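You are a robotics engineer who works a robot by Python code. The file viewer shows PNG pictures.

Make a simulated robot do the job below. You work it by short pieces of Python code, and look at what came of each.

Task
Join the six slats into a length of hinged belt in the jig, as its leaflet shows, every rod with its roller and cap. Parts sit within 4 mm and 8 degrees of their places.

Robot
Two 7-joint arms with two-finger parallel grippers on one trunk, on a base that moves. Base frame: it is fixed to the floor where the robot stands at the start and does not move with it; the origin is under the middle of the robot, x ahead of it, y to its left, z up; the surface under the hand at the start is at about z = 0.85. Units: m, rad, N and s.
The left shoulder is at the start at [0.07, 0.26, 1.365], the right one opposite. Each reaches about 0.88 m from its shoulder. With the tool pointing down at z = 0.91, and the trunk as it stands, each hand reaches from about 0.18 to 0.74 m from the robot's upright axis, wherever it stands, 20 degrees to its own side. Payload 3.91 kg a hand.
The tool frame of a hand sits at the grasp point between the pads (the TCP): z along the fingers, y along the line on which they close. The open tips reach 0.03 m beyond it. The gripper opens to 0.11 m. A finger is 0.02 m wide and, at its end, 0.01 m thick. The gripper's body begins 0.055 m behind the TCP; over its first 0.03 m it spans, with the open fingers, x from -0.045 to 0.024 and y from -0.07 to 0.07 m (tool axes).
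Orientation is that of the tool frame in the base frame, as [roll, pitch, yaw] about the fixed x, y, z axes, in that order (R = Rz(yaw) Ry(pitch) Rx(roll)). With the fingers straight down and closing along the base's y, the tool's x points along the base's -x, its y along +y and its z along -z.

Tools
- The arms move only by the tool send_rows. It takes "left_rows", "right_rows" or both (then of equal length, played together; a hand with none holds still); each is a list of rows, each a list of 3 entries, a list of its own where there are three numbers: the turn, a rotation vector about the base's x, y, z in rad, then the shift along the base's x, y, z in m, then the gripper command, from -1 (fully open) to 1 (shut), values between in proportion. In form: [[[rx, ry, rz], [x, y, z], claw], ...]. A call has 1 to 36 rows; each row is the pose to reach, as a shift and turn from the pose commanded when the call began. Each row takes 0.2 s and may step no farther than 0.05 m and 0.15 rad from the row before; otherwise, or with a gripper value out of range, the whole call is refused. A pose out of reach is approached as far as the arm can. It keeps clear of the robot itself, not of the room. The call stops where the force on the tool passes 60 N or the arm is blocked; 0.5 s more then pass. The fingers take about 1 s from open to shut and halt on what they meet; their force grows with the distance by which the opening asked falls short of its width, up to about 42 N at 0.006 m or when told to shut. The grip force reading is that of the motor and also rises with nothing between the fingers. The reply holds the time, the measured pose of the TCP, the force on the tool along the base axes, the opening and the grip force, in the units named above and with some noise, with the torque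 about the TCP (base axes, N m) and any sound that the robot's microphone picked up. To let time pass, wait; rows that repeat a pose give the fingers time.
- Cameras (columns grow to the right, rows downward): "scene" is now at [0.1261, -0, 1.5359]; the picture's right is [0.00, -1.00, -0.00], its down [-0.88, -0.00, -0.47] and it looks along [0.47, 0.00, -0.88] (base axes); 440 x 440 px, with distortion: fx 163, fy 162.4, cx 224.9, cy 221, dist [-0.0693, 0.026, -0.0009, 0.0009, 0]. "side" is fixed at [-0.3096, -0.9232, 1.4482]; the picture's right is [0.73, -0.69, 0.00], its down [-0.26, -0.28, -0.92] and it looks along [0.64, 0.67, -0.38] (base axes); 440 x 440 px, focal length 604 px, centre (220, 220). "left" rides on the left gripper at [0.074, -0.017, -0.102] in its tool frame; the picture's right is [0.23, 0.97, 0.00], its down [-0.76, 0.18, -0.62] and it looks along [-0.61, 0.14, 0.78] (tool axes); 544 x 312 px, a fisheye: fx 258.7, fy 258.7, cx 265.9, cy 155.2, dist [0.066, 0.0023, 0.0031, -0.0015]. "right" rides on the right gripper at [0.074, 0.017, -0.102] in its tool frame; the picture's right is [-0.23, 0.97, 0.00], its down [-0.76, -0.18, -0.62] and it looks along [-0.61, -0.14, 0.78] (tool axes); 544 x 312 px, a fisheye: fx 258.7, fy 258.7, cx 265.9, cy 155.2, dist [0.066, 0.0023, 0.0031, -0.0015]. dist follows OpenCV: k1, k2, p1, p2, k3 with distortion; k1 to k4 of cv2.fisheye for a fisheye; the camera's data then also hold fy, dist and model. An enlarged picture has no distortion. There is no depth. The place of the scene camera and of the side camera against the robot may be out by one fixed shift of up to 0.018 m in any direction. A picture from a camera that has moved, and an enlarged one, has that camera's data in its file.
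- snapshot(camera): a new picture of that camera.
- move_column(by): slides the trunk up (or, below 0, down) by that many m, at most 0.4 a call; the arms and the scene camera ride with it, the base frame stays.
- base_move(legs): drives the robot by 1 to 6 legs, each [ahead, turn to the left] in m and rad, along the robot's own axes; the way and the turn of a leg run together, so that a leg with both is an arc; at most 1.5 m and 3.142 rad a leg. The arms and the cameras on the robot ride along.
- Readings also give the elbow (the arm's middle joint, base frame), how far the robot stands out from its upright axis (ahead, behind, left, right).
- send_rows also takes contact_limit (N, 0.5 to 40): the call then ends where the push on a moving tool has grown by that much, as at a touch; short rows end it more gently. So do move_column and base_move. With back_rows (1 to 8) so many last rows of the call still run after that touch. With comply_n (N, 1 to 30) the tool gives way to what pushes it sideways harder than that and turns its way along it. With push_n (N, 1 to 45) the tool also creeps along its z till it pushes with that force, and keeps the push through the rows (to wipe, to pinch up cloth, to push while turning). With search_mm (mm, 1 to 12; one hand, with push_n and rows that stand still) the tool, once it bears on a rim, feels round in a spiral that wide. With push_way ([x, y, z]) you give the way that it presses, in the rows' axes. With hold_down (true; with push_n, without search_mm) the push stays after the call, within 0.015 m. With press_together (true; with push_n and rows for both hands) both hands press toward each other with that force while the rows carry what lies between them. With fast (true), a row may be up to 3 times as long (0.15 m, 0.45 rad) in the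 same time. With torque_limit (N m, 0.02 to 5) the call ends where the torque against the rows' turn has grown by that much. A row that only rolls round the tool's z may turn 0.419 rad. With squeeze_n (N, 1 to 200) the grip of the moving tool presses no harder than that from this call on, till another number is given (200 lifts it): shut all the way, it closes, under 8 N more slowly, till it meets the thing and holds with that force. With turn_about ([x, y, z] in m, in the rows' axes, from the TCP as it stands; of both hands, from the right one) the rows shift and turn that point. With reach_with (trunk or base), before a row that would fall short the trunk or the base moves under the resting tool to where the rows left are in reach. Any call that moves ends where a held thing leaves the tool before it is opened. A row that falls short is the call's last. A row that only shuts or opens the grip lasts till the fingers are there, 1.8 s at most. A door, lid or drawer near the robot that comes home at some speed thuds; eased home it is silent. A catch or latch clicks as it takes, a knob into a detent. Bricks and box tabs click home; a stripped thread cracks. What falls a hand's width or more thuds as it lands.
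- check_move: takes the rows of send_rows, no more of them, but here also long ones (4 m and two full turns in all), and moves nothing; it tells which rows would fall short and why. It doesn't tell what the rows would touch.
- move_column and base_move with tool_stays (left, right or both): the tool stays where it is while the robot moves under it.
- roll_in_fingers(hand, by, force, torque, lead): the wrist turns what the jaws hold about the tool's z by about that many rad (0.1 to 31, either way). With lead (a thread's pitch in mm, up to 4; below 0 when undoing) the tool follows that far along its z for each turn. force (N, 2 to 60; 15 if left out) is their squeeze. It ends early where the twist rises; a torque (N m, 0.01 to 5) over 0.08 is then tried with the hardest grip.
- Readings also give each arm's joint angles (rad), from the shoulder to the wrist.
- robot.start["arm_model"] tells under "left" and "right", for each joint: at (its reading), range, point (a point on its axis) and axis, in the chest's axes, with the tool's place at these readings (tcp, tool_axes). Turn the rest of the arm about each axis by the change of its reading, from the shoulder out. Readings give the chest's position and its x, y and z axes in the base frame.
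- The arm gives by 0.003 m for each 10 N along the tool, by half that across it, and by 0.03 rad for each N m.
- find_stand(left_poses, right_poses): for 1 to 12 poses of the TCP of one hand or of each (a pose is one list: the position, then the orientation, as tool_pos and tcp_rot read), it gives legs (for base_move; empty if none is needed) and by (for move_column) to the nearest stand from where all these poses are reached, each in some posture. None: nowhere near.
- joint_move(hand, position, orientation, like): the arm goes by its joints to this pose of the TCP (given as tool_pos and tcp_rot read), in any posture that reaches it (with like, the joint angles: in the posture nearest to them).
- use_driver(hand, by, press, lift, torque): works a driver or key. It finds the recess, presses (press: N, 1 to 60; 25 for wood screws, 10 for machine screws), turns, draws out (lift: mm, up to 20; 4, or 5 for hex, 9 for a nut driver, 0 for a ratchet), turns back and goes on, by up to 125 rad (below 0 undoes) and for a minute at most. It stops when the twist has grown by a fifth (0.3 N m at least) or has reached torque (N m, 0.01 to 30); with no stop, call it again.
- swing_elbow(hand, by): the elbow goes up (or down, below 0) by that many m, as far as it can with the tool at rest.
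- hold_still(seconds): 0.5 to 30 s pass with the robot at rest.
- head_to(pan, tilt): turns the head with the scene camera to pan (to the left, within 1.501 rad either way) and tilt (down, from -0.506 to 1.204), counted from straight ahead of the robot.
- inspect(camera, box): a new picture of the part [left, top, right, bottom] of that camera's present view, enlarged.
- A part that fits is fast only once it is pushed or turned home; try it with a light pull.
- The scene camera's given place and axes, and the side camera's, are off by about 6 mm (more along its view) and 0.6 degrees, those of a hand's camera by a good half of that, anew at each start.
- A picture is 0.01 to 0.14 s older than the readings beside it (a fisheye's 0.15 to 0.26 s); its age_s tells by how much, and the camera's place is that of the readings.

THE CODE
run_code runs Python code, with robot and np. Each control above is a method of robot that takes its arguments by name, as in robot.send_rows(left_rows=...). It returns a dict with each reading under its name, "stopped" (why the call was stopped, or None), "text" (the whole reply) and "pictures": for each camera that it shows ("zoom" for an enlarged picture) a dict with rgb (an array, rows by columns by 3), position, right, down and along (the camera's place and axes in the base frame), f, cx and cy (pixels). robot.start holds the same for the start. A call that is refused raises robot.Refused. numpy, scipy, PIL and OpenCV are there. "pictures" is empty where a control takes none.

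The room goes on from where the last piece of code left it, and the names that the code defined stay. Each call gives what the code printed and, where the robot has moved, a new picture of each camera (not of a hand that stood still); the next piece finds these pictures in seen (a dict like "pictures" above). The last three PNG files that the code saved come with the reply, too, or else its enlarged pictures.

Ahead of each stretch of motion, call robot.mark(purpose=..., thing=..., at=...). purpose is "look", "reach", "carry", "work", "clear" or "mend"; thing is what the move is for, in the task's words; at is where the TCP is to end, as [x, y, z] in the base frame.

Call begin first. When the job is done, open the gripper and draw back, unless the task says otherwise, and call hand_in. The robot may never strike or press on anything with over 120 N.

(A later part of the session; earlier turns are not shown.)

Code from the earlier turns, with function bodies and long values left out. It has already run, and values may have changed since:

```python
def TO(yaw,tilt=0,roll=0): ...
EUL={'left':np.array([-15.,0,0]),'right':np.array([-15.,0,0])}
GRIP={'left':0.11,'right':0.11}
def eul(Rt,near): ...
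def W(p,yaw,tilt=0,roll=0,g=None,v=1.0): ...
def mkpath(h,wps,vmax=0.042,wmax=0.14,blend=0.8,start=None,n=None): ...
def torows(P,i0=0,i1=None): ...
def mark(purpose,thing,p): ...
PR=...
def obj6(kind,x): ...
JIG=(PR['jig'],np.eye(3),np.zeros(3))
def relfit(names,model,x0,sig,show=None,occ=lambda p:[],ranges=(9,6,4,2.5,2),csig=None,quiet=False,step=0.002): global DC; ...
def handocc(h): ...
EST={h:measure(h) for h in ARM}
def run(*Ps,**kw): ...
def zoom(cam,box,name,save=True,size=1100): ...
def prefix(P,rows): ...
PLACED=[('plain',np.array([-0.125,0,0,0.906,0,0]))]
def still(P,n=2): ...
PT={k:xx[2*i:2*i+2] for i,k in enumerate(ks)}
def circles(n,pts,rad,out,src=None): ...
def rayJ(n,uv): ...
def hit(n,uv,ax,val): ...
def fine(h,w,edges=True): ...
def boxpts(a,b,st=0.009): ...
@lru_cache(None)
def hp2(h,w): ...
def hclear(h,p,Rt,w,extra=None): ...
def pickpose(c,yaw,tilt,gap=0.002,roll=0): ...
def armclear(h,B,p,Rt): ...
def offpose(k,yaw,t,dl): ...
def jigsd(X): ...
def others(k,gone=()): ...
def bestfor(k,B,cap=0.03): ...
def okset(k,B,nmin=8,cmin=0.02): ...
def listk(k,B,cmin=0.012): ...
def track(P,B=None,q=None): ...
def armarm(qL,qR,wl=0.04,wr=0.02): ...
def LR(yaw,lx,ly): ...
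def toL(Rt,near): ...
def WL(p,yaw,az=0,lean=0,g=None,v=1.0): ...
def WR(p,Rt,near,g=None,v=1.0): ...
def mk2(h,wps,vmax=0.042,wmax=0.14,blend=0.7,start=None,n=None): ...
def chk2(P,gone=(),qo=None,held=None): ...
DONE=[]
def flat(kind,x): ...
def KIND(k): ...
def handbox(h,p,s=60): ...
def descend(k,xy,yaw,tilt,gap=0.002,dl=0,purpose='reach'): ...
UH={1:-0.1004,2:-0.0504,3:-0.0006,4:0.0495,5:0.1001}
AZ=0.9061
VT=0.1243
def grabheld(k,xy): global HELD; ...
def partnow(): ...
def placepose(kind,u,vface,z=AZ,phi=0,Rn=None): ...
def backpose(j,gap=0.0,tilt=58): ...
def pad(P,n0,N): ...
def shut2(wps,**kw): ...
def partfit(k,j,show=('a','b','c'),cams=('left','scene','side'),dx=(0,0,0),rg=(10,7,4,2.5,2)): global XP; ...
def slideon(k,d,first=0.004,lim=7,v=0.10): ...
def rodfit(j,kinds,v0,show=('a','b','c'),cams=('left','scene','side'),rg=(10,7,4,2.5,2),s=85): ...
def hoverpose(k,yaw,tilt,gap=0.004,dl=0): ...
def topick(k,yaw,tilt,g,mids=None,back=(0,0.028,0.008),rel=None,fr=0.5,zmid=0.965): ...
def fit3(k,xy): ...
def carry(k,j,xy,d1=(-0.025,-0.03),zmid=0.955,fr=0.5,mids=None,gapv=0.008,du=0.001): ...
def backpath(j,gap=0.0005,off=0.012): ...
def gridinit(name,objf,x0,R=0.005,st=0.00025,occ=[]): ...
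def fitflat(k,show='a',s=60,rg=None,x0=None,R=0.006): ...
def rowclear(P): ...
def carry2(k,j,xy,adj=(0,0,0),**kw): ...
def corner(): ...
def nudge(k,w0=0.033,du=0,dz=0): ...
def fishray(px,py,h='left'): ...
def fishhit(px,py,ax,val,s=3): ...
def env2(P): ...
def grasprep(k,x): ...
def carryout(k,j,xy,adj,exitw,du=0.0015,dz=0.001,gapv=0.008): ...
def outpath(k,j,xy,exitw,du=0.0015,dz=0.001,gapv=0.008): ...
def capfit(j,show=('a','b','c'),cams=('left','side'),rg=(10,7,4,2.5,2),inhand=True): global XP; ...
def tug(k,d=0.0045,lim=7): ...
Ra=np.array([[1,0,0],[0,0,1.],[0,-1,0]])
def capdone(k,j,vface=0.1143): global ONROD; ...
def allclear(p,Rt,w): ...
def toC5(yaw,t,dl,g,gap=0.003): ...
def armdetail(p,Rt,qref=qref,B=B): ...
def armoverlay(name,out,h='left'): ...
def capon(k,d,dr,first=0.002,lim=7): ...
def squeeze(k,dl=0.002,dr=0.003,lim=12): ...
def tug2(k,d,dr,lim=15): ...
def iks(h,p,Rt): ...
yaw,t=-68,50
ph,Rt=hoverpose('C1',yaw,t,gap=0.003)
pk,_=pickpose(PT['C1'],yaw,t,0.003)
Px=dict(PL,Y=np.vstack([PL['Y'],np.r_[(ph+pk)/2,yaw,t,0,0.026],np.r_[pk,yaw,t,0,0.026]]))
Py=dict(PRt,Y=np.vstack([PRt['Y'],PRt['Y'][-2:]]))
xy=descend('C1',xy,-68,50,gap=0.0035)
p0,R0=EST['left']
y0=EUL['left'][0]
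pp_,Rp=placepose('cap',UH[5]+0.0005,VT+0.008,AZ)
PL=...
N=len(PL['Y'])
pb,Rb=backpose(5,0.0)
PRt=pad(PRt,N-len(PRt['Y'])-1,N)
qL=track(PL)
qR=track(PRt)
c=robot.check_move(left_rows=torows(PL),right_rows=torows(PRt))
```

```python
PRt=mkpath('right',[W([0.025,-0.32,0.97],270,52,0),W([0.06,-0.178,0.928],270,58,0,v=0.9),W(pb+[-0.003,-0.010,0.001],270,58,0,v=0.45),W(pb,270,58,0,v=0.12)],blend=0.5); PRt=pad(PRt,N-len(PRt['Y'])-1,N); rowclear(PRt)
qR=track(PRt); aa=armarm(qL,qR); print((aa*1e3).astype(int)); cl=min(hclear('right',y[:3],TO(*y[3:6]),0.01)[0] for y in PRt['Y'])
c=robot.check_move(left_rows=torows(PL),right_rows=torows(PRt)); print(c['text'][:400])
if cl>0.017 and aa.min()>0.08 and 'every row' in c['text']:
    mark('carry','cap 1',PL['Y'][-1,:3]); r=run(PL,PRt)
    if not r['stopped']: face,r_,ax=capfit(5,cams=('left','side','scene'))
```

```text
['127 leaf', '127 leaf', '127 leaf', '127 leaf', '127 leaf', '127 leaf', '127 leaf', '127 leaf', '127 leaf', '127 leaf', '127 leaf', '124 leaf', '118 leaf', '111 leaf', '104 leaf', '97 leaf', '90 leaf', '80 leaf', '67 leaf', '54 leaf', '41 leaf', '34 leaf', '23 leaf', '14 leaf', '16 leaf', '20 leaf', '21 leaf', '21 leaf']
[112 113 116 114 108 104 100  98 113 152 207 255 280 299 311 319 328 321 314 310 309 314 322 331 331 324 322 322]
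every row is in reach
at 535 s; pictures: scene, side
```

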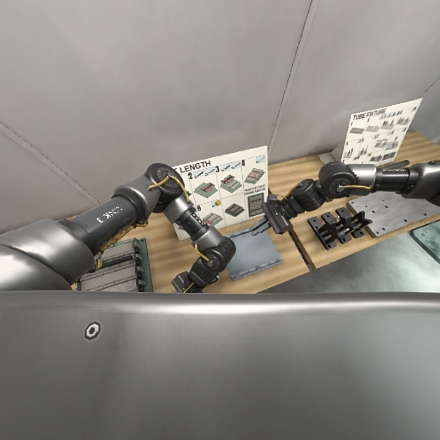

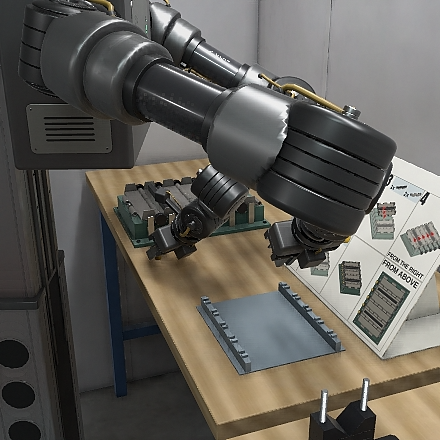

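```python
PRt=mkpath('right',[W([0.025,-0.32,0.97],270,52,0),W([0.062,-0.162,0.925],270,58,0,v=0.9),W(pb+[-0.004,-0.006,0.001],270,58,0,v=0.4),W(pb,270,58,0,v=0.1)],blend=0.5); PRt=pad(PRt,N-len(PRt['Y'])-1,N); rowclear(PRt); print(np.round(PRt['Y'][-10:,:3],4))
qR=track(PRt); aa=armarm(qL,qR); cl=min(hclear('right',y[:3],TO(*y[3:6]),0.01)[0] for y in PRt['Y'])
c=robot.check_move(left_rows=torows(PL),right_rows=torows(PRt)); print(c['text'][:400],aa.min())
if cl>0.017 and aa.min()>0.08 and 'every row' in c['text']:
    mark('carry','cap 1',PL['Y'][-1,:3]); r=run(PL,PRt)
    if not r['stopped']: face,r_,ax=capfit(5,cams=('left','side','scene'))
```

```text
['127 leaf', '127 leaf', '127 leaf', '127 leaf', '127 leaf', '127 leaf', '127 leaf', '127 leaf', '127 leaf', '127 leaf', '127 leaf', '124 leaf', '118 leaf', '111 leaf', '105 leaf', '98 leaf', '91 leaf', '81 leaf', '69 leaf', '57 leaf', '44 leaf', '40 leaf', '30 leaf', '20 leaf', '18 leaf', '20 leaf', '21 leaf', '21 leaf']
[[ 0.0371 -0.2682  0.9553]
 [ 0.0451 -0.2343  0.9456]
 [ 0.053  -0.2004  0.9359]
 [ 0.0618 -0.1704  0.927 ]
 [ 0.0745 -0.157   0.9211]
 [ 0.0883 -0.1509  0.9168]
 [ 0.0966 -0.1462  0.9142]
 [ 0.0992 -0.1431  0.9135]
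 [ 0.1001 -0.1417  0.9133]
 [ 0.1001 -0.1417  0.9133]]
every row is in reach 0.09897155122665266
 t=541.7 stop: None F [ 0.4 -0.4  0. ] T [ 0.   -0.03 -0.03] w 0.0134 gf 42.3 q [ 1.42  1.68 -2.38  1.55 -0.42  0.71  0.29] elb [-0.052  0.277  1.333] zc 1.3528 []
  at [0.0999 0.1632 0.9232] [-90.2  -39.59   0.21] innov [-0.7  0.3 -0.2  0.3 -0.2 -0.1] to go mm [ 0.7 -0.3  0.2]
 t=541.7 stop: None F [-0.8 -3.6  0.7] T [-0.01 -0.    0.01] w 0.0072 gf 0.1 q [ 0.96 -0.26 -1.81  1.12 -0.42  0.14 -2.28] elb [-0.013 -0.556  1.141] zc 1.3528 []
  at [ 0.1002 -0.1419  0.9135] [270.26  57.87   0.09] innov [ 0.1 -0.1  0.2 -0.1 -0.   0.2] to go mm [-0.1  0.1 -0.2]
reading [0.1    0.1396 0.9057] fit [0.0991 0.1391 0.9058] inhand mm [-0.1  0.5  0.3] axis deg u -0.3 z 0.4 roller [0.0994 0.1067 0.9056]
cap face v 0.1322  du -0.3 dz -0.2 mm (to roller axis +0.3)
at 543 s; pictures: scene, right, left, side, a.png, b.png, c.png
```

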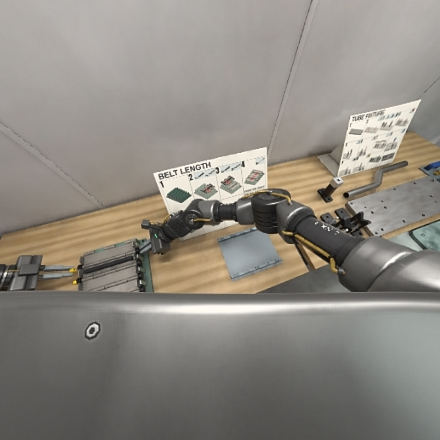

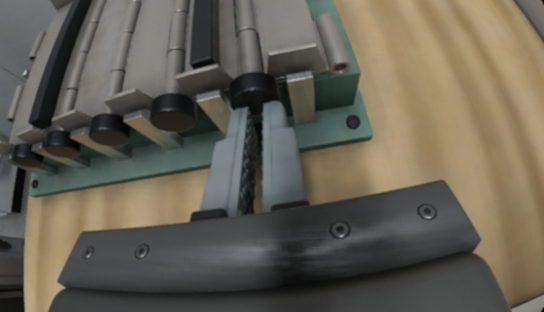

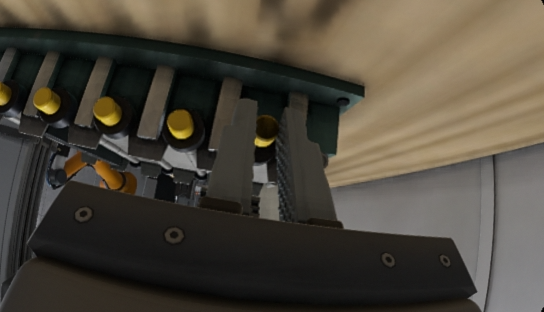

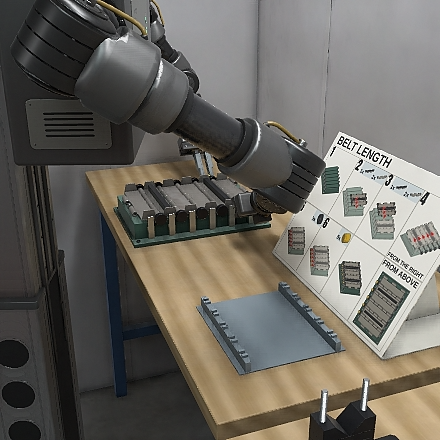

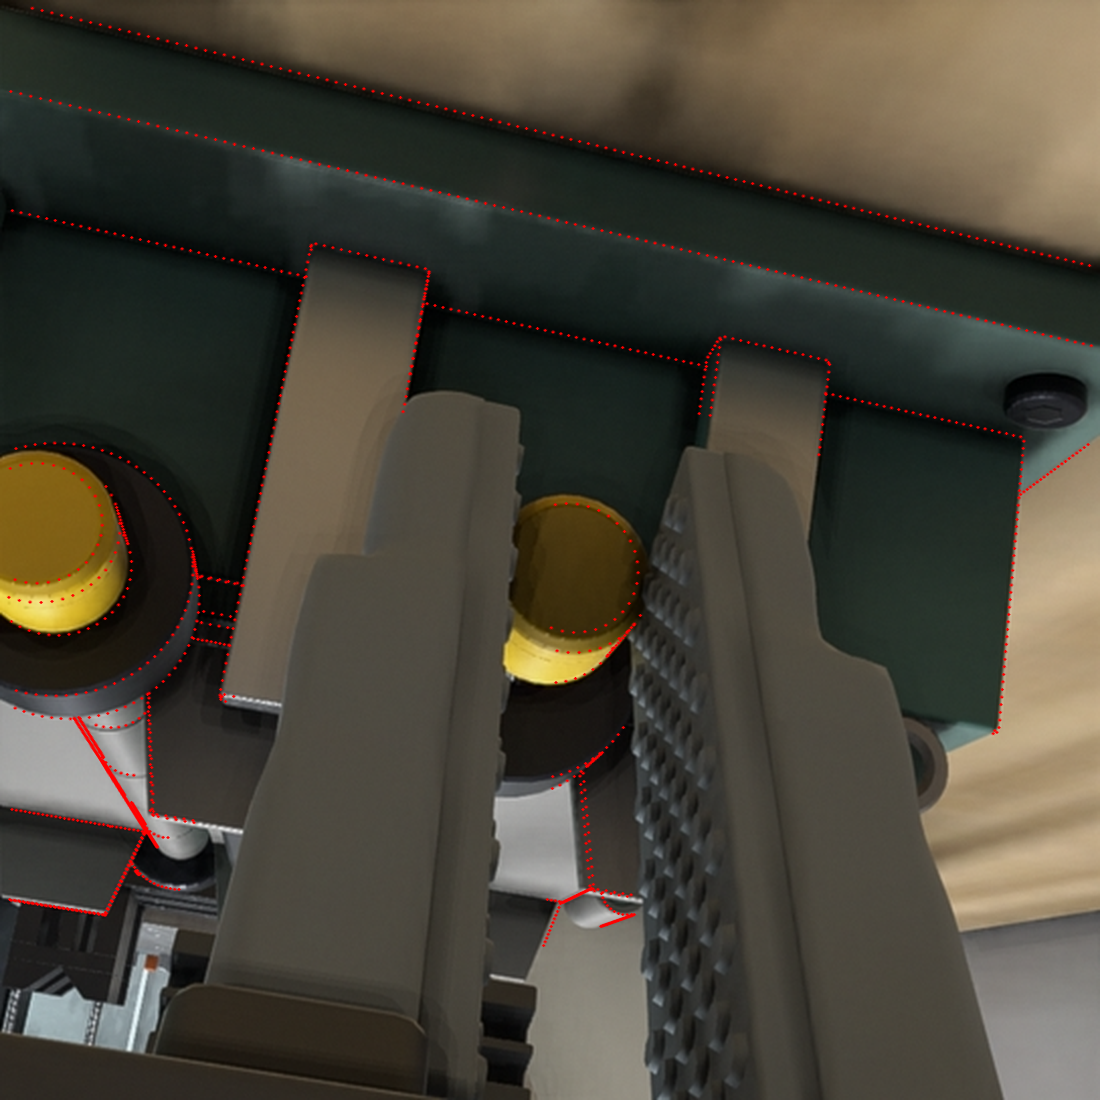

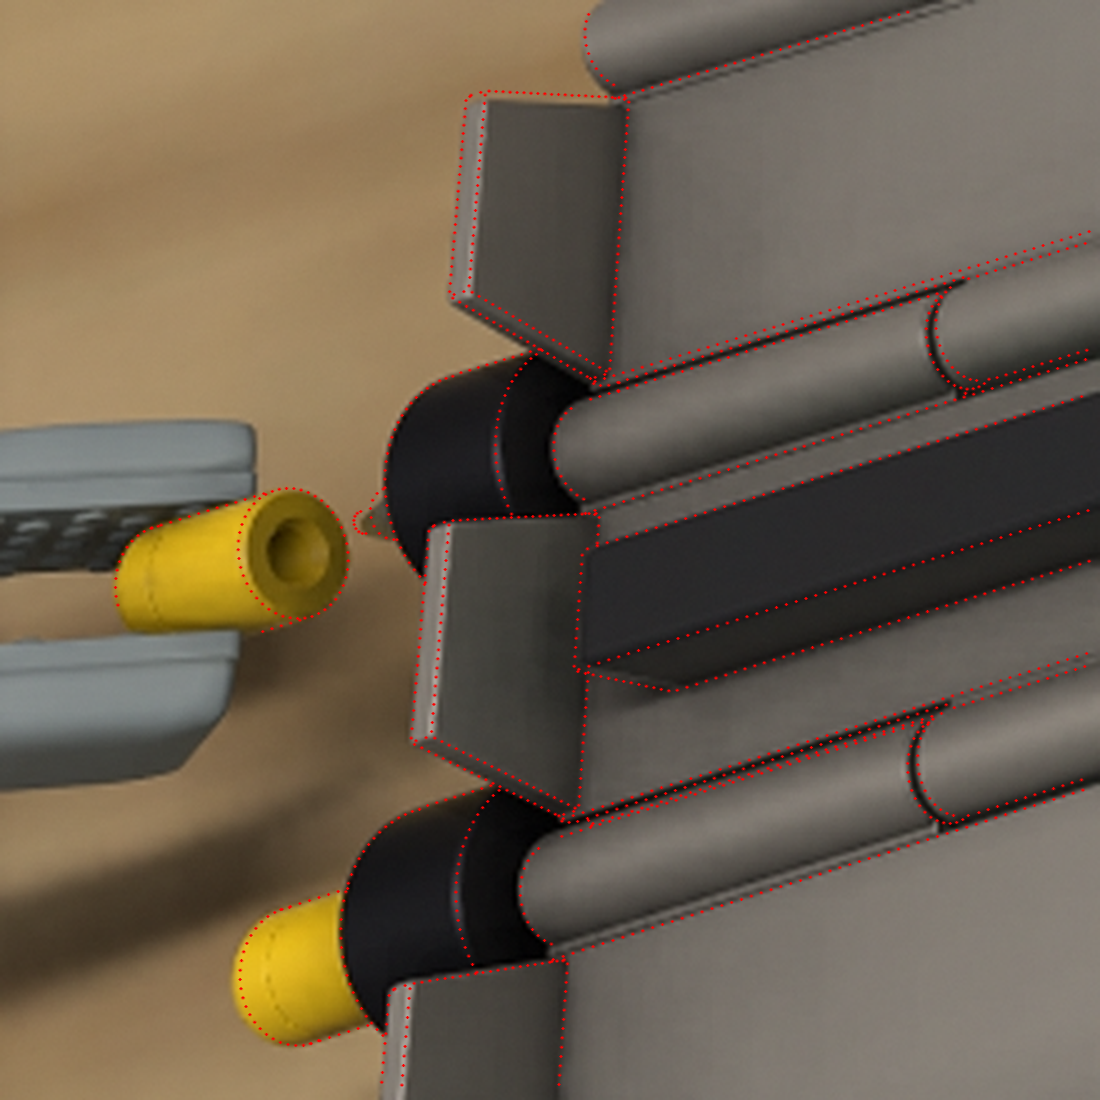

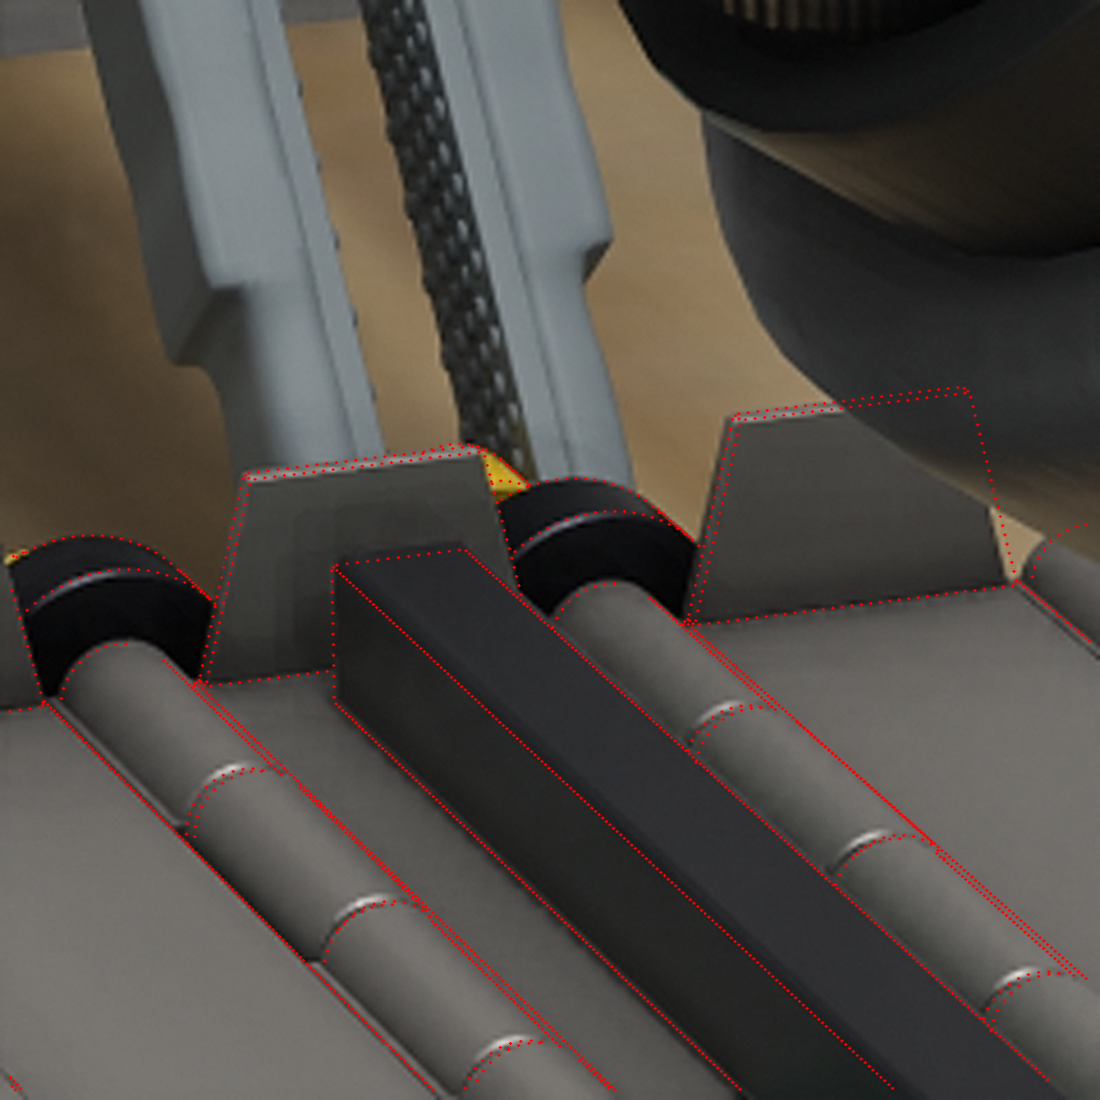

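```python
r=capon('C1',[0.0003,-0.0205,0.0001],[0,0,0],first=0.003,lim=9)
face,r_,ax=capfit(5,cams=('left','side','scene'),show=('a','b'))
```

```text
t=545.9 stop: None F [-0.4  6.   1.4] T [0.04 0.01 0.  ] w 0.0134 gf 42.2 q [ 1.4   1.68 -2.37  1.61 -0.39  0.65  0.33] elb [-0.05   0.277  1.34 ] zc 1.3566 ['heard: snap']
  at [0.1005 0.146  0.9249] [-89.85 -39.36   0.26] innov [ 0.3  3.4  1.6  0.2 -0.   0.4] to go mm [-0.3 -3.4 -1.6]
['left_mean force: [2.62, 6.11, 0.99]', 'right_mean force: [-3.45, -4.26, 1.78]', 'heard: snap']
reading [0.1007 0.1225 0.9073] fit [0.0996 0.1215 0.9059] inhand mm [0.1 0.3 0.3] axis deg u -0.5 z 0.6 roller [0.0994 0.1064 0.9057]
cap face v 0.1146  du 0.2 dz -0.1 mm (to roller axis +0.3)
at 547 s; pictures: scene, left, side, a.png, b.png
```

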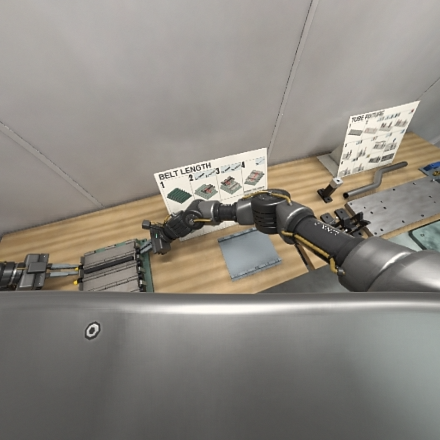

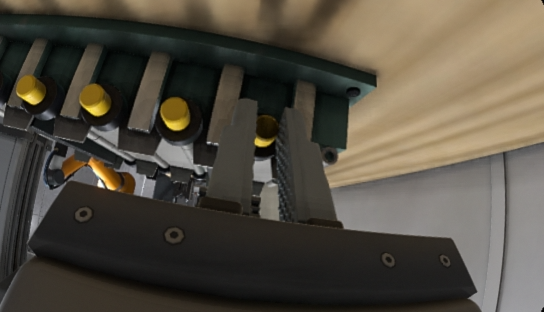

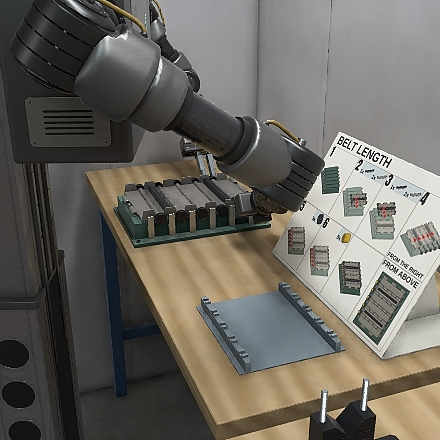

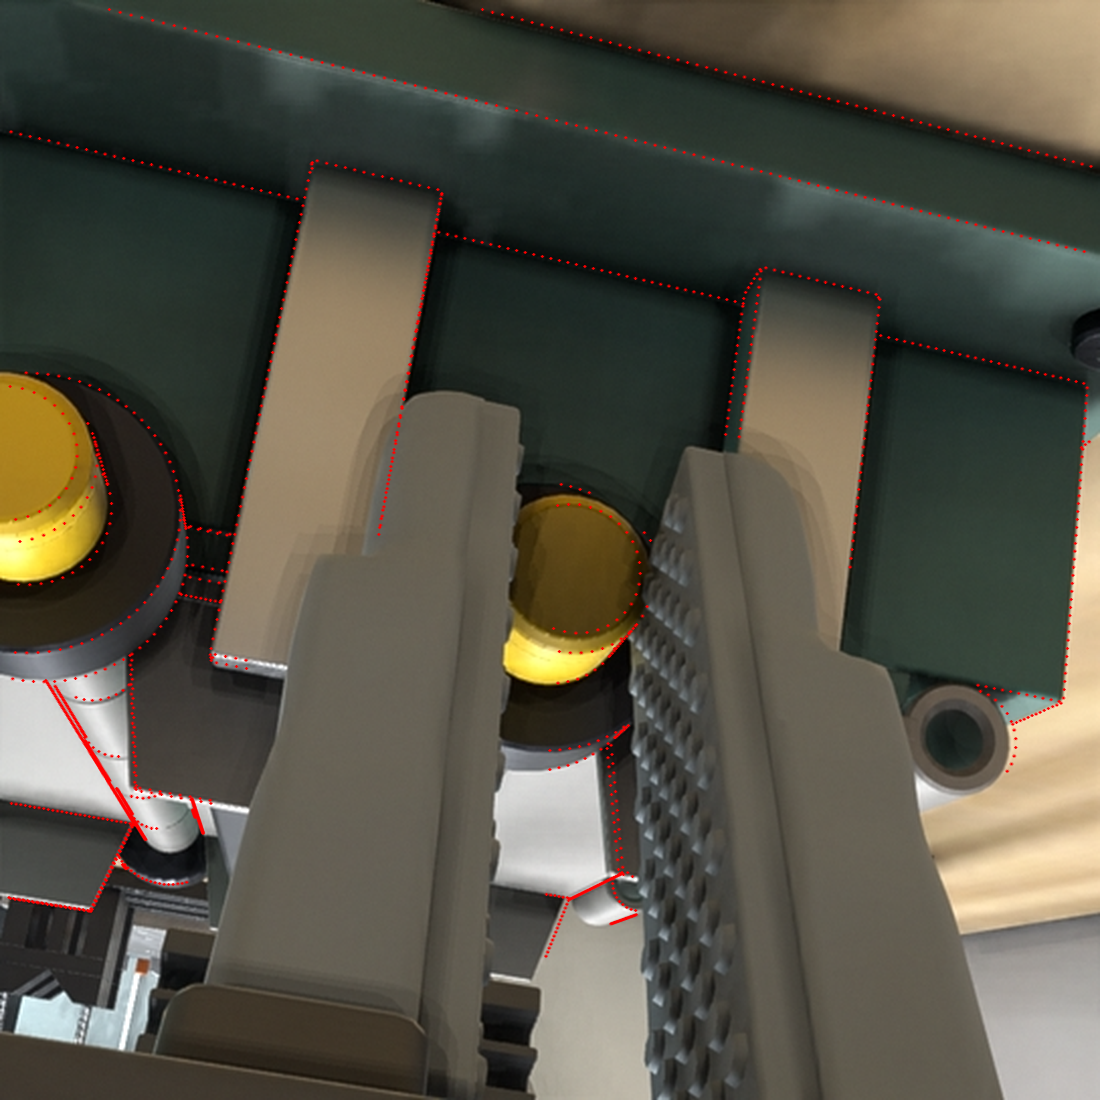

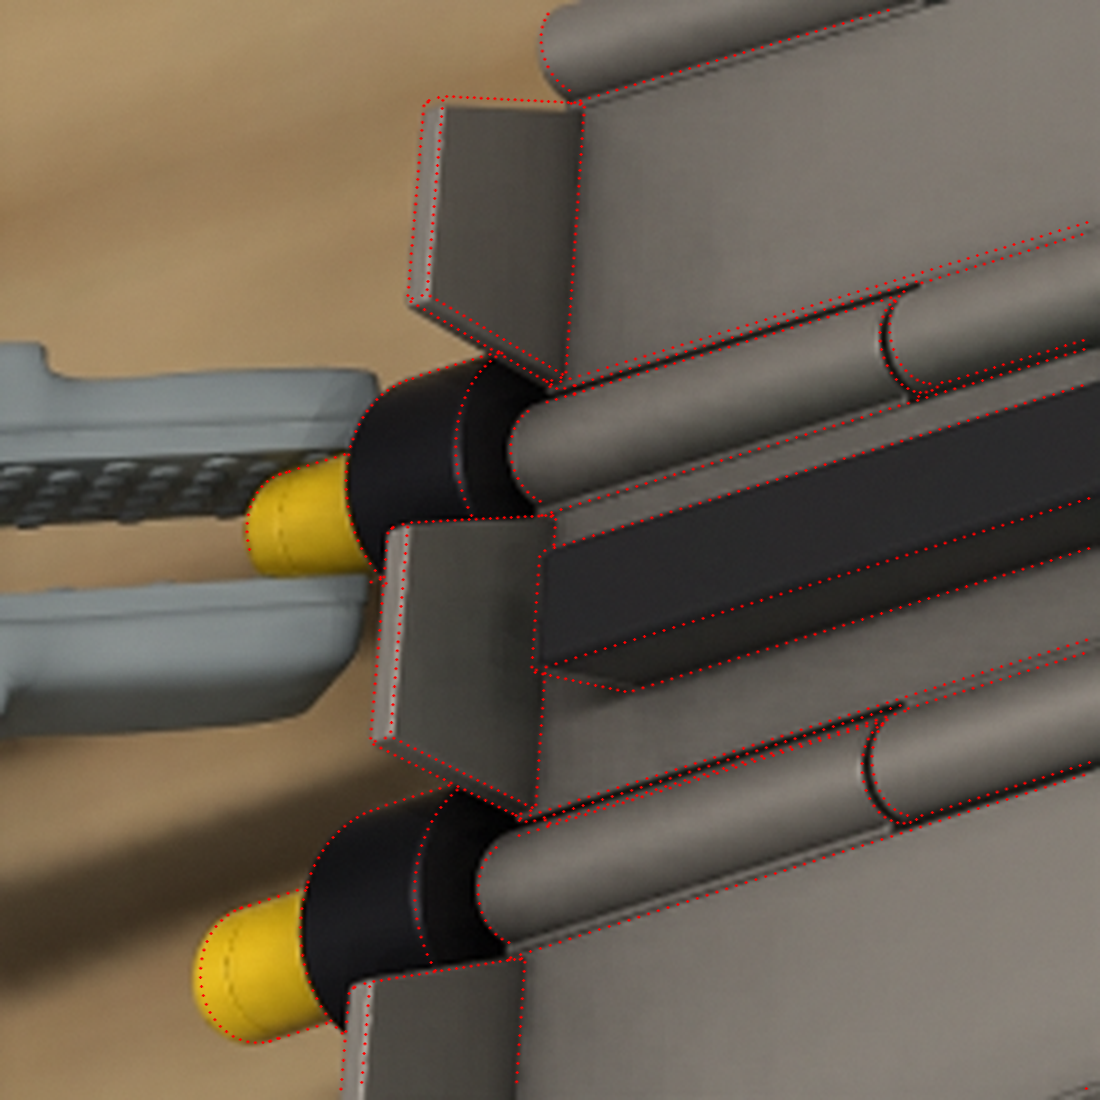

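```python
Fv=tug2('C1',0.0052,0.004); DONE.append('C1'); capdone('C1',5,0.1152)
p0,R0=EST['left']; GRIP['left']=0.022
PL=mk2('left',[WR(p0+[0,0.028,0.008],R0,-90,v=0.4),WL([0.04,0.23,1.02],-90,80,18,g=0.11)]); GRIP['left']=0.0; PL=prefix(PL,[np.r_[p0,eul(R0,EUL['left']),0.022]])
pr,Rr=EST['right']; PRt=mkpath('right',[W(pr+[-0.035,-0.012,0.014],*EUL['right'],v=0.45),W([0.01,-0.225,1.01],270,62,0,g=0.11,v=0.7)],blend=0.5)
N=max(len(PL['Y']),len(PRt['Y'])+1)+2; PL=pad(PL,0,N); PRt=pad(PRt,1,N); rowclear(PRt); chk2(PL,gone=DONE); chk2(PRt,gone=DONE); print(np.round(PL['Y'],3)); print(np.round(PRt['Y'],3))
```

```text
t=549.2 stop: None F [ 0.2 -4.8 -0.4] T [-0.03  0.02  0.  ] w 0.0134 gf 41.7 q [ 1.39  1.67 -2.37  1.59 -0.39  0.67  0.32] elb [-0.05   0.279  1.34 ] zc 1.3572 []
  at [0.1013 0.1474 0.9228] [-90.14 -39.82   0.21] innov [ 0.7 -3.8 -2.1 -0.5  0.  -0.3] to go mm [-0.7  3.8  2.1]
 t=549.2 stop: None F [-0.1 -0.7 -0.6] T [0. 0. 0.] w 0.0073 gf 0.0 q [ 0.96 -0.26 -1.81  1.12 -0.42  0.14 -2.29] elb [-0.016 -0.555  1.146] zc 1.3572 []
  at [ 0.1007 -0.1444  0.9131] [270.43  57.81   0.21] innov [ 0.6  1.4 -0.4 -0.1 -0.1  0.1] to go mm [-0.6 -1.4  0.4]
F left [-0.5184 -3.7355 -0.19  ] []
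['19 leaf', '19 leaf', '27 leaf', '42 leaf', '56 leaf', '71 leaf', '89 leaf', '99 leaf', '101 leaf', '101 leaf', '101 leaf']
left rows 11 nmin 17 0 hand 7.3 jig 0 arm 121 wallL 4 arms 310 j7 0.15..0.33 | every row is in reach
right rows 11 nmin 19 0 hand 0.5 jig 0 arm 29 leaf 0 arms 262 j7 -2.30..-2.14 | every row is in reach
[[  0.101   0.147   0.923 -90.141 -39.821   0.206   0.022]
 [  0.101   0.152   0.924 -90.141 -39.821   0.206   0.022]
 [  0.101   0.162   0.928 -90.128 -39.637   0.172   0.023]
 [  0.096   0.175   0.937 -90.026 -38.094  -0.104   0.029]
 [  0.085   0.189   0.954 -89.807 -34.051  -0.79    0.045]
 [  0.07    0.203   0.976 -89.615 -28.693  -1.634   0.066]
 [  0.056   0.216   0.997 -89.516 -23.35   -2.426   0.088]
 [  0.045   0.226   1.013 -89.494 -19.367  -2.996   0.103]
 [  0.04    0.23    1.02  -89.497 -17.717  -3.229   0.11 ]
 [  0.04    0.23    1.02  -89.497 -17.717  -3.229   0.11 ]
 [  0.04    0.23    1.02  -89.497 -17.717  -3.229   0.11 ]]
[[  0.101  -0.144   0.913 270.432  57.811   0.206   0.008]
 [  0.094  -0.147   0.916 270.432  57.811   0.206   0.008]
 [  0.08   -0.152   0.921 270.431  57.817   0.206   0.008]
 [  0.065  -0.159   0.931 270.407  58.051   0.194   0.014]
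 [  0.052  -0.173   0.948 270.325  58.848   0.155   0.033]
 [  0.039  -0.189   0.966 270.227  59.798   0.108   0.056]
 [  0.027  -0.205   0.985 270.129  60.751   0.061   0.08 ]
 [  0.015  -0.219   1.003 270.039  61.622   0.019   0.101]
 [  0.01   -0.225   1.01  270.     62.      0.      0.11 ]
 [  0.01   -0.225   1.01  270.     62.      0.      0.11 ]
 [  0.01   -0.225   1.01  270.     62.      0.      0.11 ]]
at 550 s; pictures: scene, side
```

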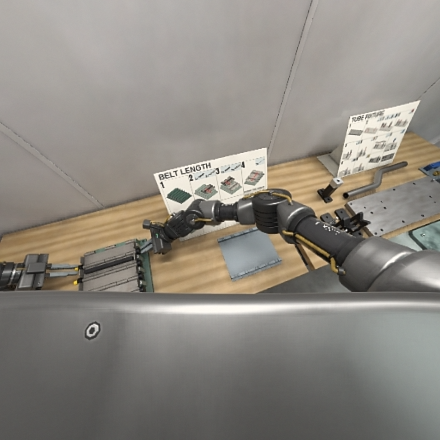

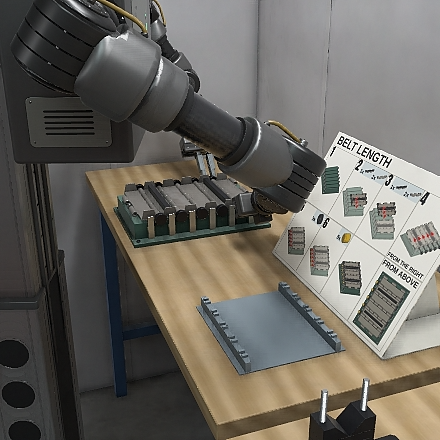

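```python
mark('clear','belt',PL['Y'][-1,:3]); r=run(PL,PRt)
zoom('left',handbox('left',[0,0.06,0.906],150),'a'); zoom('right',handbox('right',[0,-0.05,0.906],155),'b'); zoom('side',[105,140,285,260],'c')
```

```text
t=554.1 stop: None F [-0.6 -0.6 -0.6] T [ 0.01  0.   -0.01] w 0.1099 gf 0.1 q [ 1.08  1.99 -1.71  1.85 -0.95  0.35  0.19] elb [-0.143  0.286  1.41 ] zc 1.3552 []
  at [0.0406 0.2317 1.0202] [-89.57 -17.93  -3.3 ] innov [ 0.6  1.7  0.2 -0.2  0.1 -0.1] to go mm [-0.6 -1.7 -0.2]
 t=554.1 stop: None F [0.3 1.5 0.4] T [-0.   -0.02 -0.02] w 0.1097 gf 0.0 q [ 1.03  0.1  -1.74  1.86 -0.43 -0.17 -2.14] elb [-0.026 -0.693  1.159] zc 1.3552 []
  at [ 0.0099 -0.2245  1.0122] [269.97  62.11  -0.03] innov [-0.1  0.5  2.2  0.1  0.   0. ] to go mm [ 0.1 -0.5 -2.2]
at 554 s; pictures: scene, right, left, side, a.png, b.png, c.png
```

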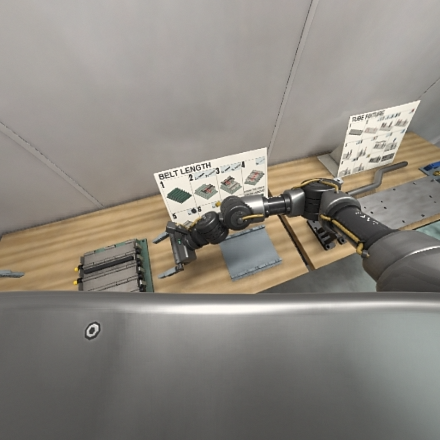

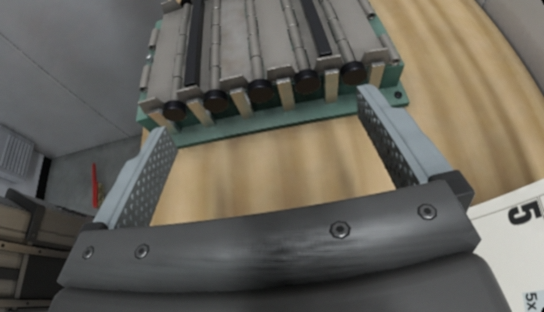

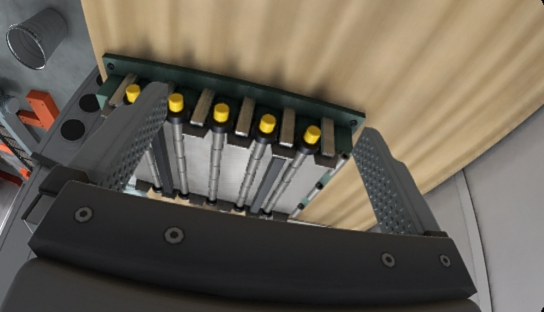

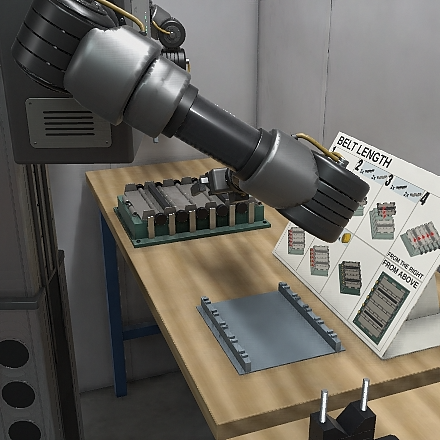

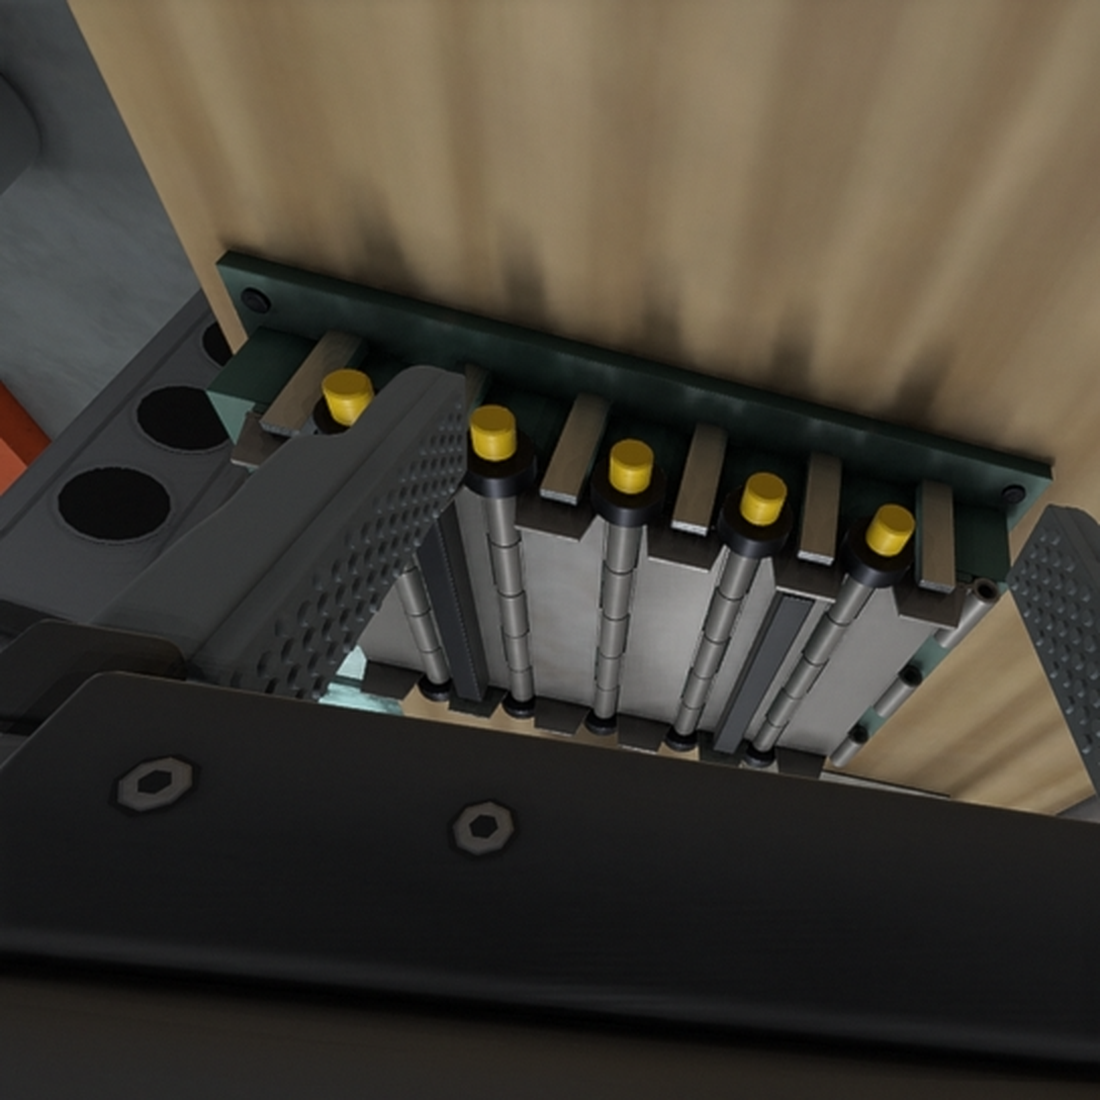

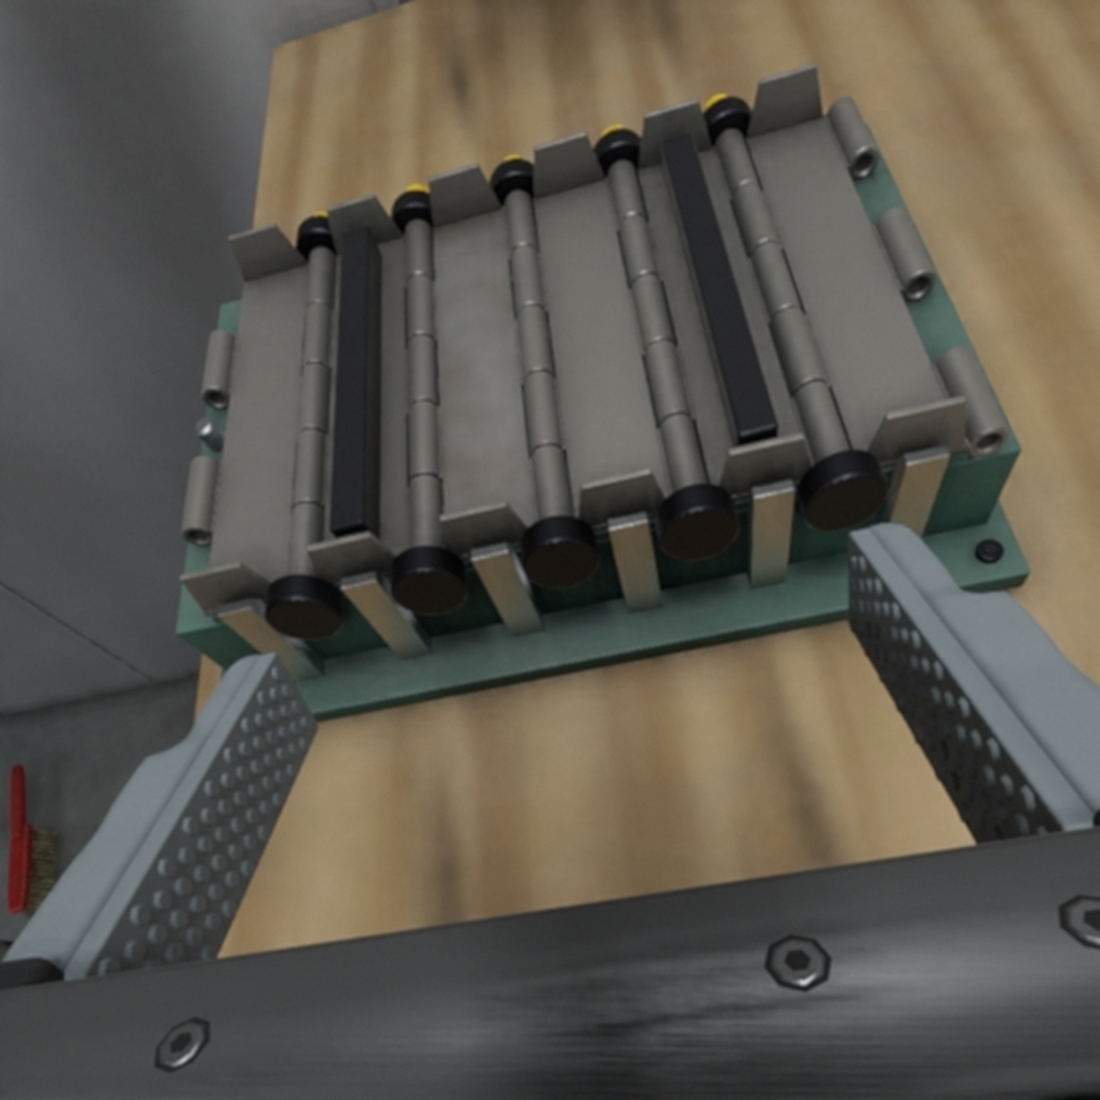

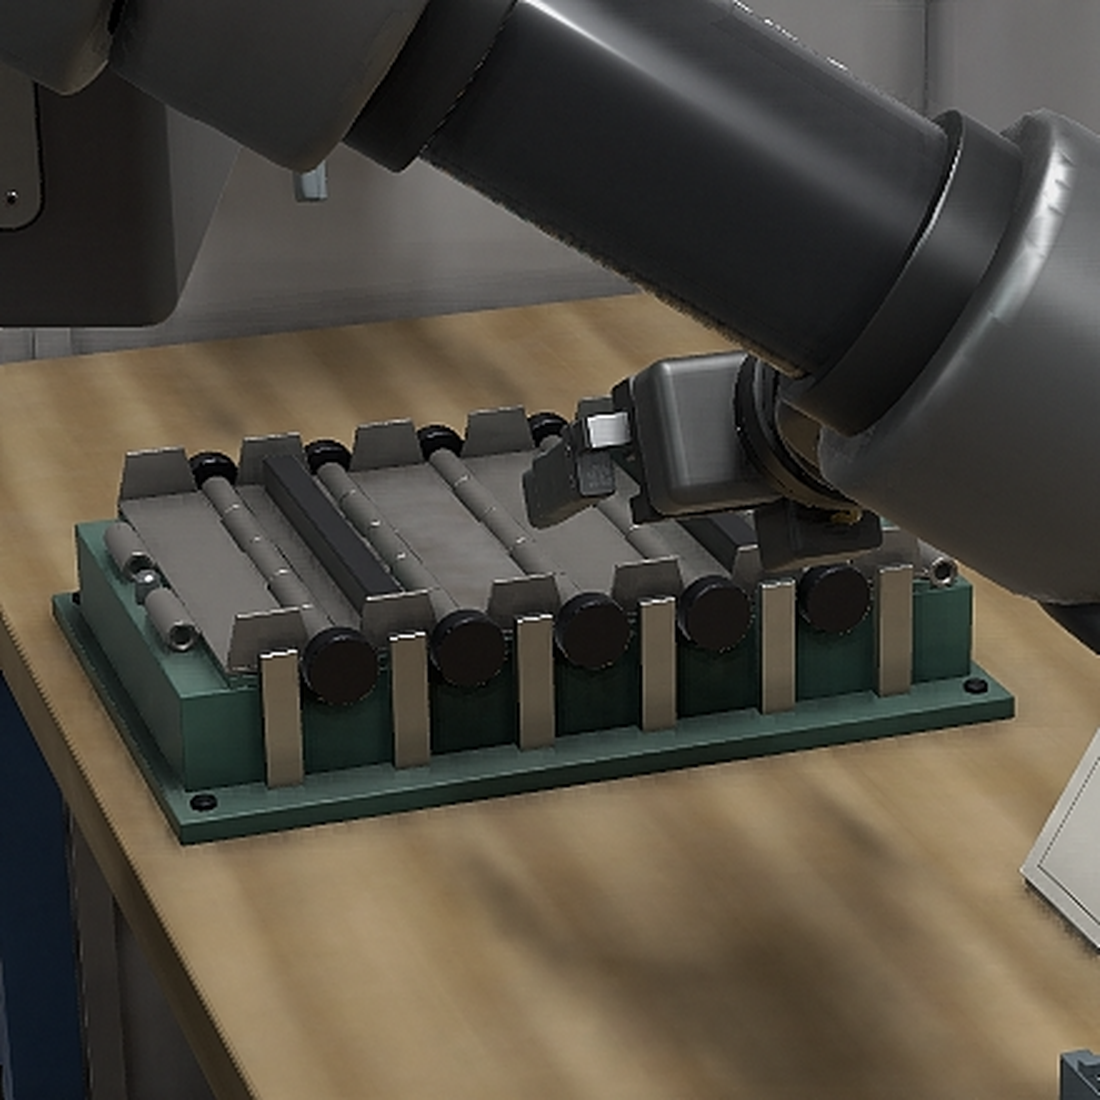

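```python
print([(k,np.round(a,4)) for k,a in PLACED])
zoom('left',handbox('left',[-0.03,0.11,0.906],75),'l1',False); zoom('left',handbox('left',[0.06,0.11,0.906],75),'l2',False)
zoom('right',handbox('right',[-0.06,-0.07,0.906],80),'r1',False); zoom('right',handbox('right',[0.07,-0.07,0.906],80),'r2',False); zoom('side',[110,165,280,255],'d1',False)
HL=handocc('left'); HR=handocc('right'); PS=sorted(PLACED,key=lambda a:a[1][0])
def model(x,p):
    o=[JIG]
    for i,(k,a) in enumerate(PS): b=np.array(a,float).copy(); b[0]+=x[i]; b[1]+=x[6+i]; o.append(obj6(k,b))
    for j in range(5):
        u=UH[j+1]+x[12+j]; o.append(obj6('rod',[u,-0.1012+x[17+j],0,AZ,0,0])); o.append((PR['roller'],Ra,np.array([u,0.107+x[22+j],AZ-0.0004]))); o.append((PR['cap'],Ra,np.array([u,0.1219+x[27+j],AZ-0.0002])))
    return o
x=relfit(['l1','l2','r1','r2','d1'],model,np.zeros(32),[.001]*17+[.002]*15,occ=lambda p:[] if p['cam'] in('left','right') else [HL,HR],show=['a',None,'b','c',None],ranges=(12,8,5,3,2),step=0.002,csig={'left':[.002]*3+[.004]*3,'right':[.002]*3+[.004]*3},quiet=True)
print('slat u mm',np.round([(a[0]+x[i])*1e3 for i,(k,a) in enumerate(PS)],1)); print('slat v mm',np.round([(a[1]+x[6+i])*1e3 for i,(k,a) in enumerate(PS)],1))
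print('rod u',np.round([(UH[j+1]+x[12+j])*1e3 for j in range(5)],1)); print('head inner face v',np.round((-0.1012+x[17:22])*1e3,1)); print('roller inner face v',np.round((0.107-0.0057+x[22:27])*1e3,1)); print('cap inner face v',np.round((0.115+x[27:32])*1e3,1))
```

```text
[('plain', array([-0.1255,  0.0005,  0.    ,  0.9066,  0.    ,  0.    ])), ('plain', array([-0.0256,  0.0005,  0.    ,  0.9066,  0.    ,  0.    ])), ('cleat', array([-0.0753,  0.0005,  0.    ,  0.9066,  0.    ,  0.    ])), ('plain', array([0.0243, 0.0005, 0.    , 0.9066, 0.    , 0.    ])), ('plain', array([0.1255, 0.0005, 0.    , 0.9066, 0.    , 0.    ])), ('cleat', array([0.0748, 0.0005, 0.    , 0.9066, 0.    , 0.    ]))]
slat u mm [-126.3  -76.4  -26.3   24.1   74.2  124.2]
slat v mm [0.3 0.5 0.4 0.4 0.5 0.5]
rod u [-101.2  -50.7   -0.8   49.2   99.2]
head inner face v [-100.9 -101.1 -100.9 -100.7 -100.4]
roller inner face v [102.  101.3 102.8 101.9 101.6]
cap inner face v [115.3 115.6 115.7 115.7 115.7]
at 554 s; pictures: a.png, b.png, c.png
```

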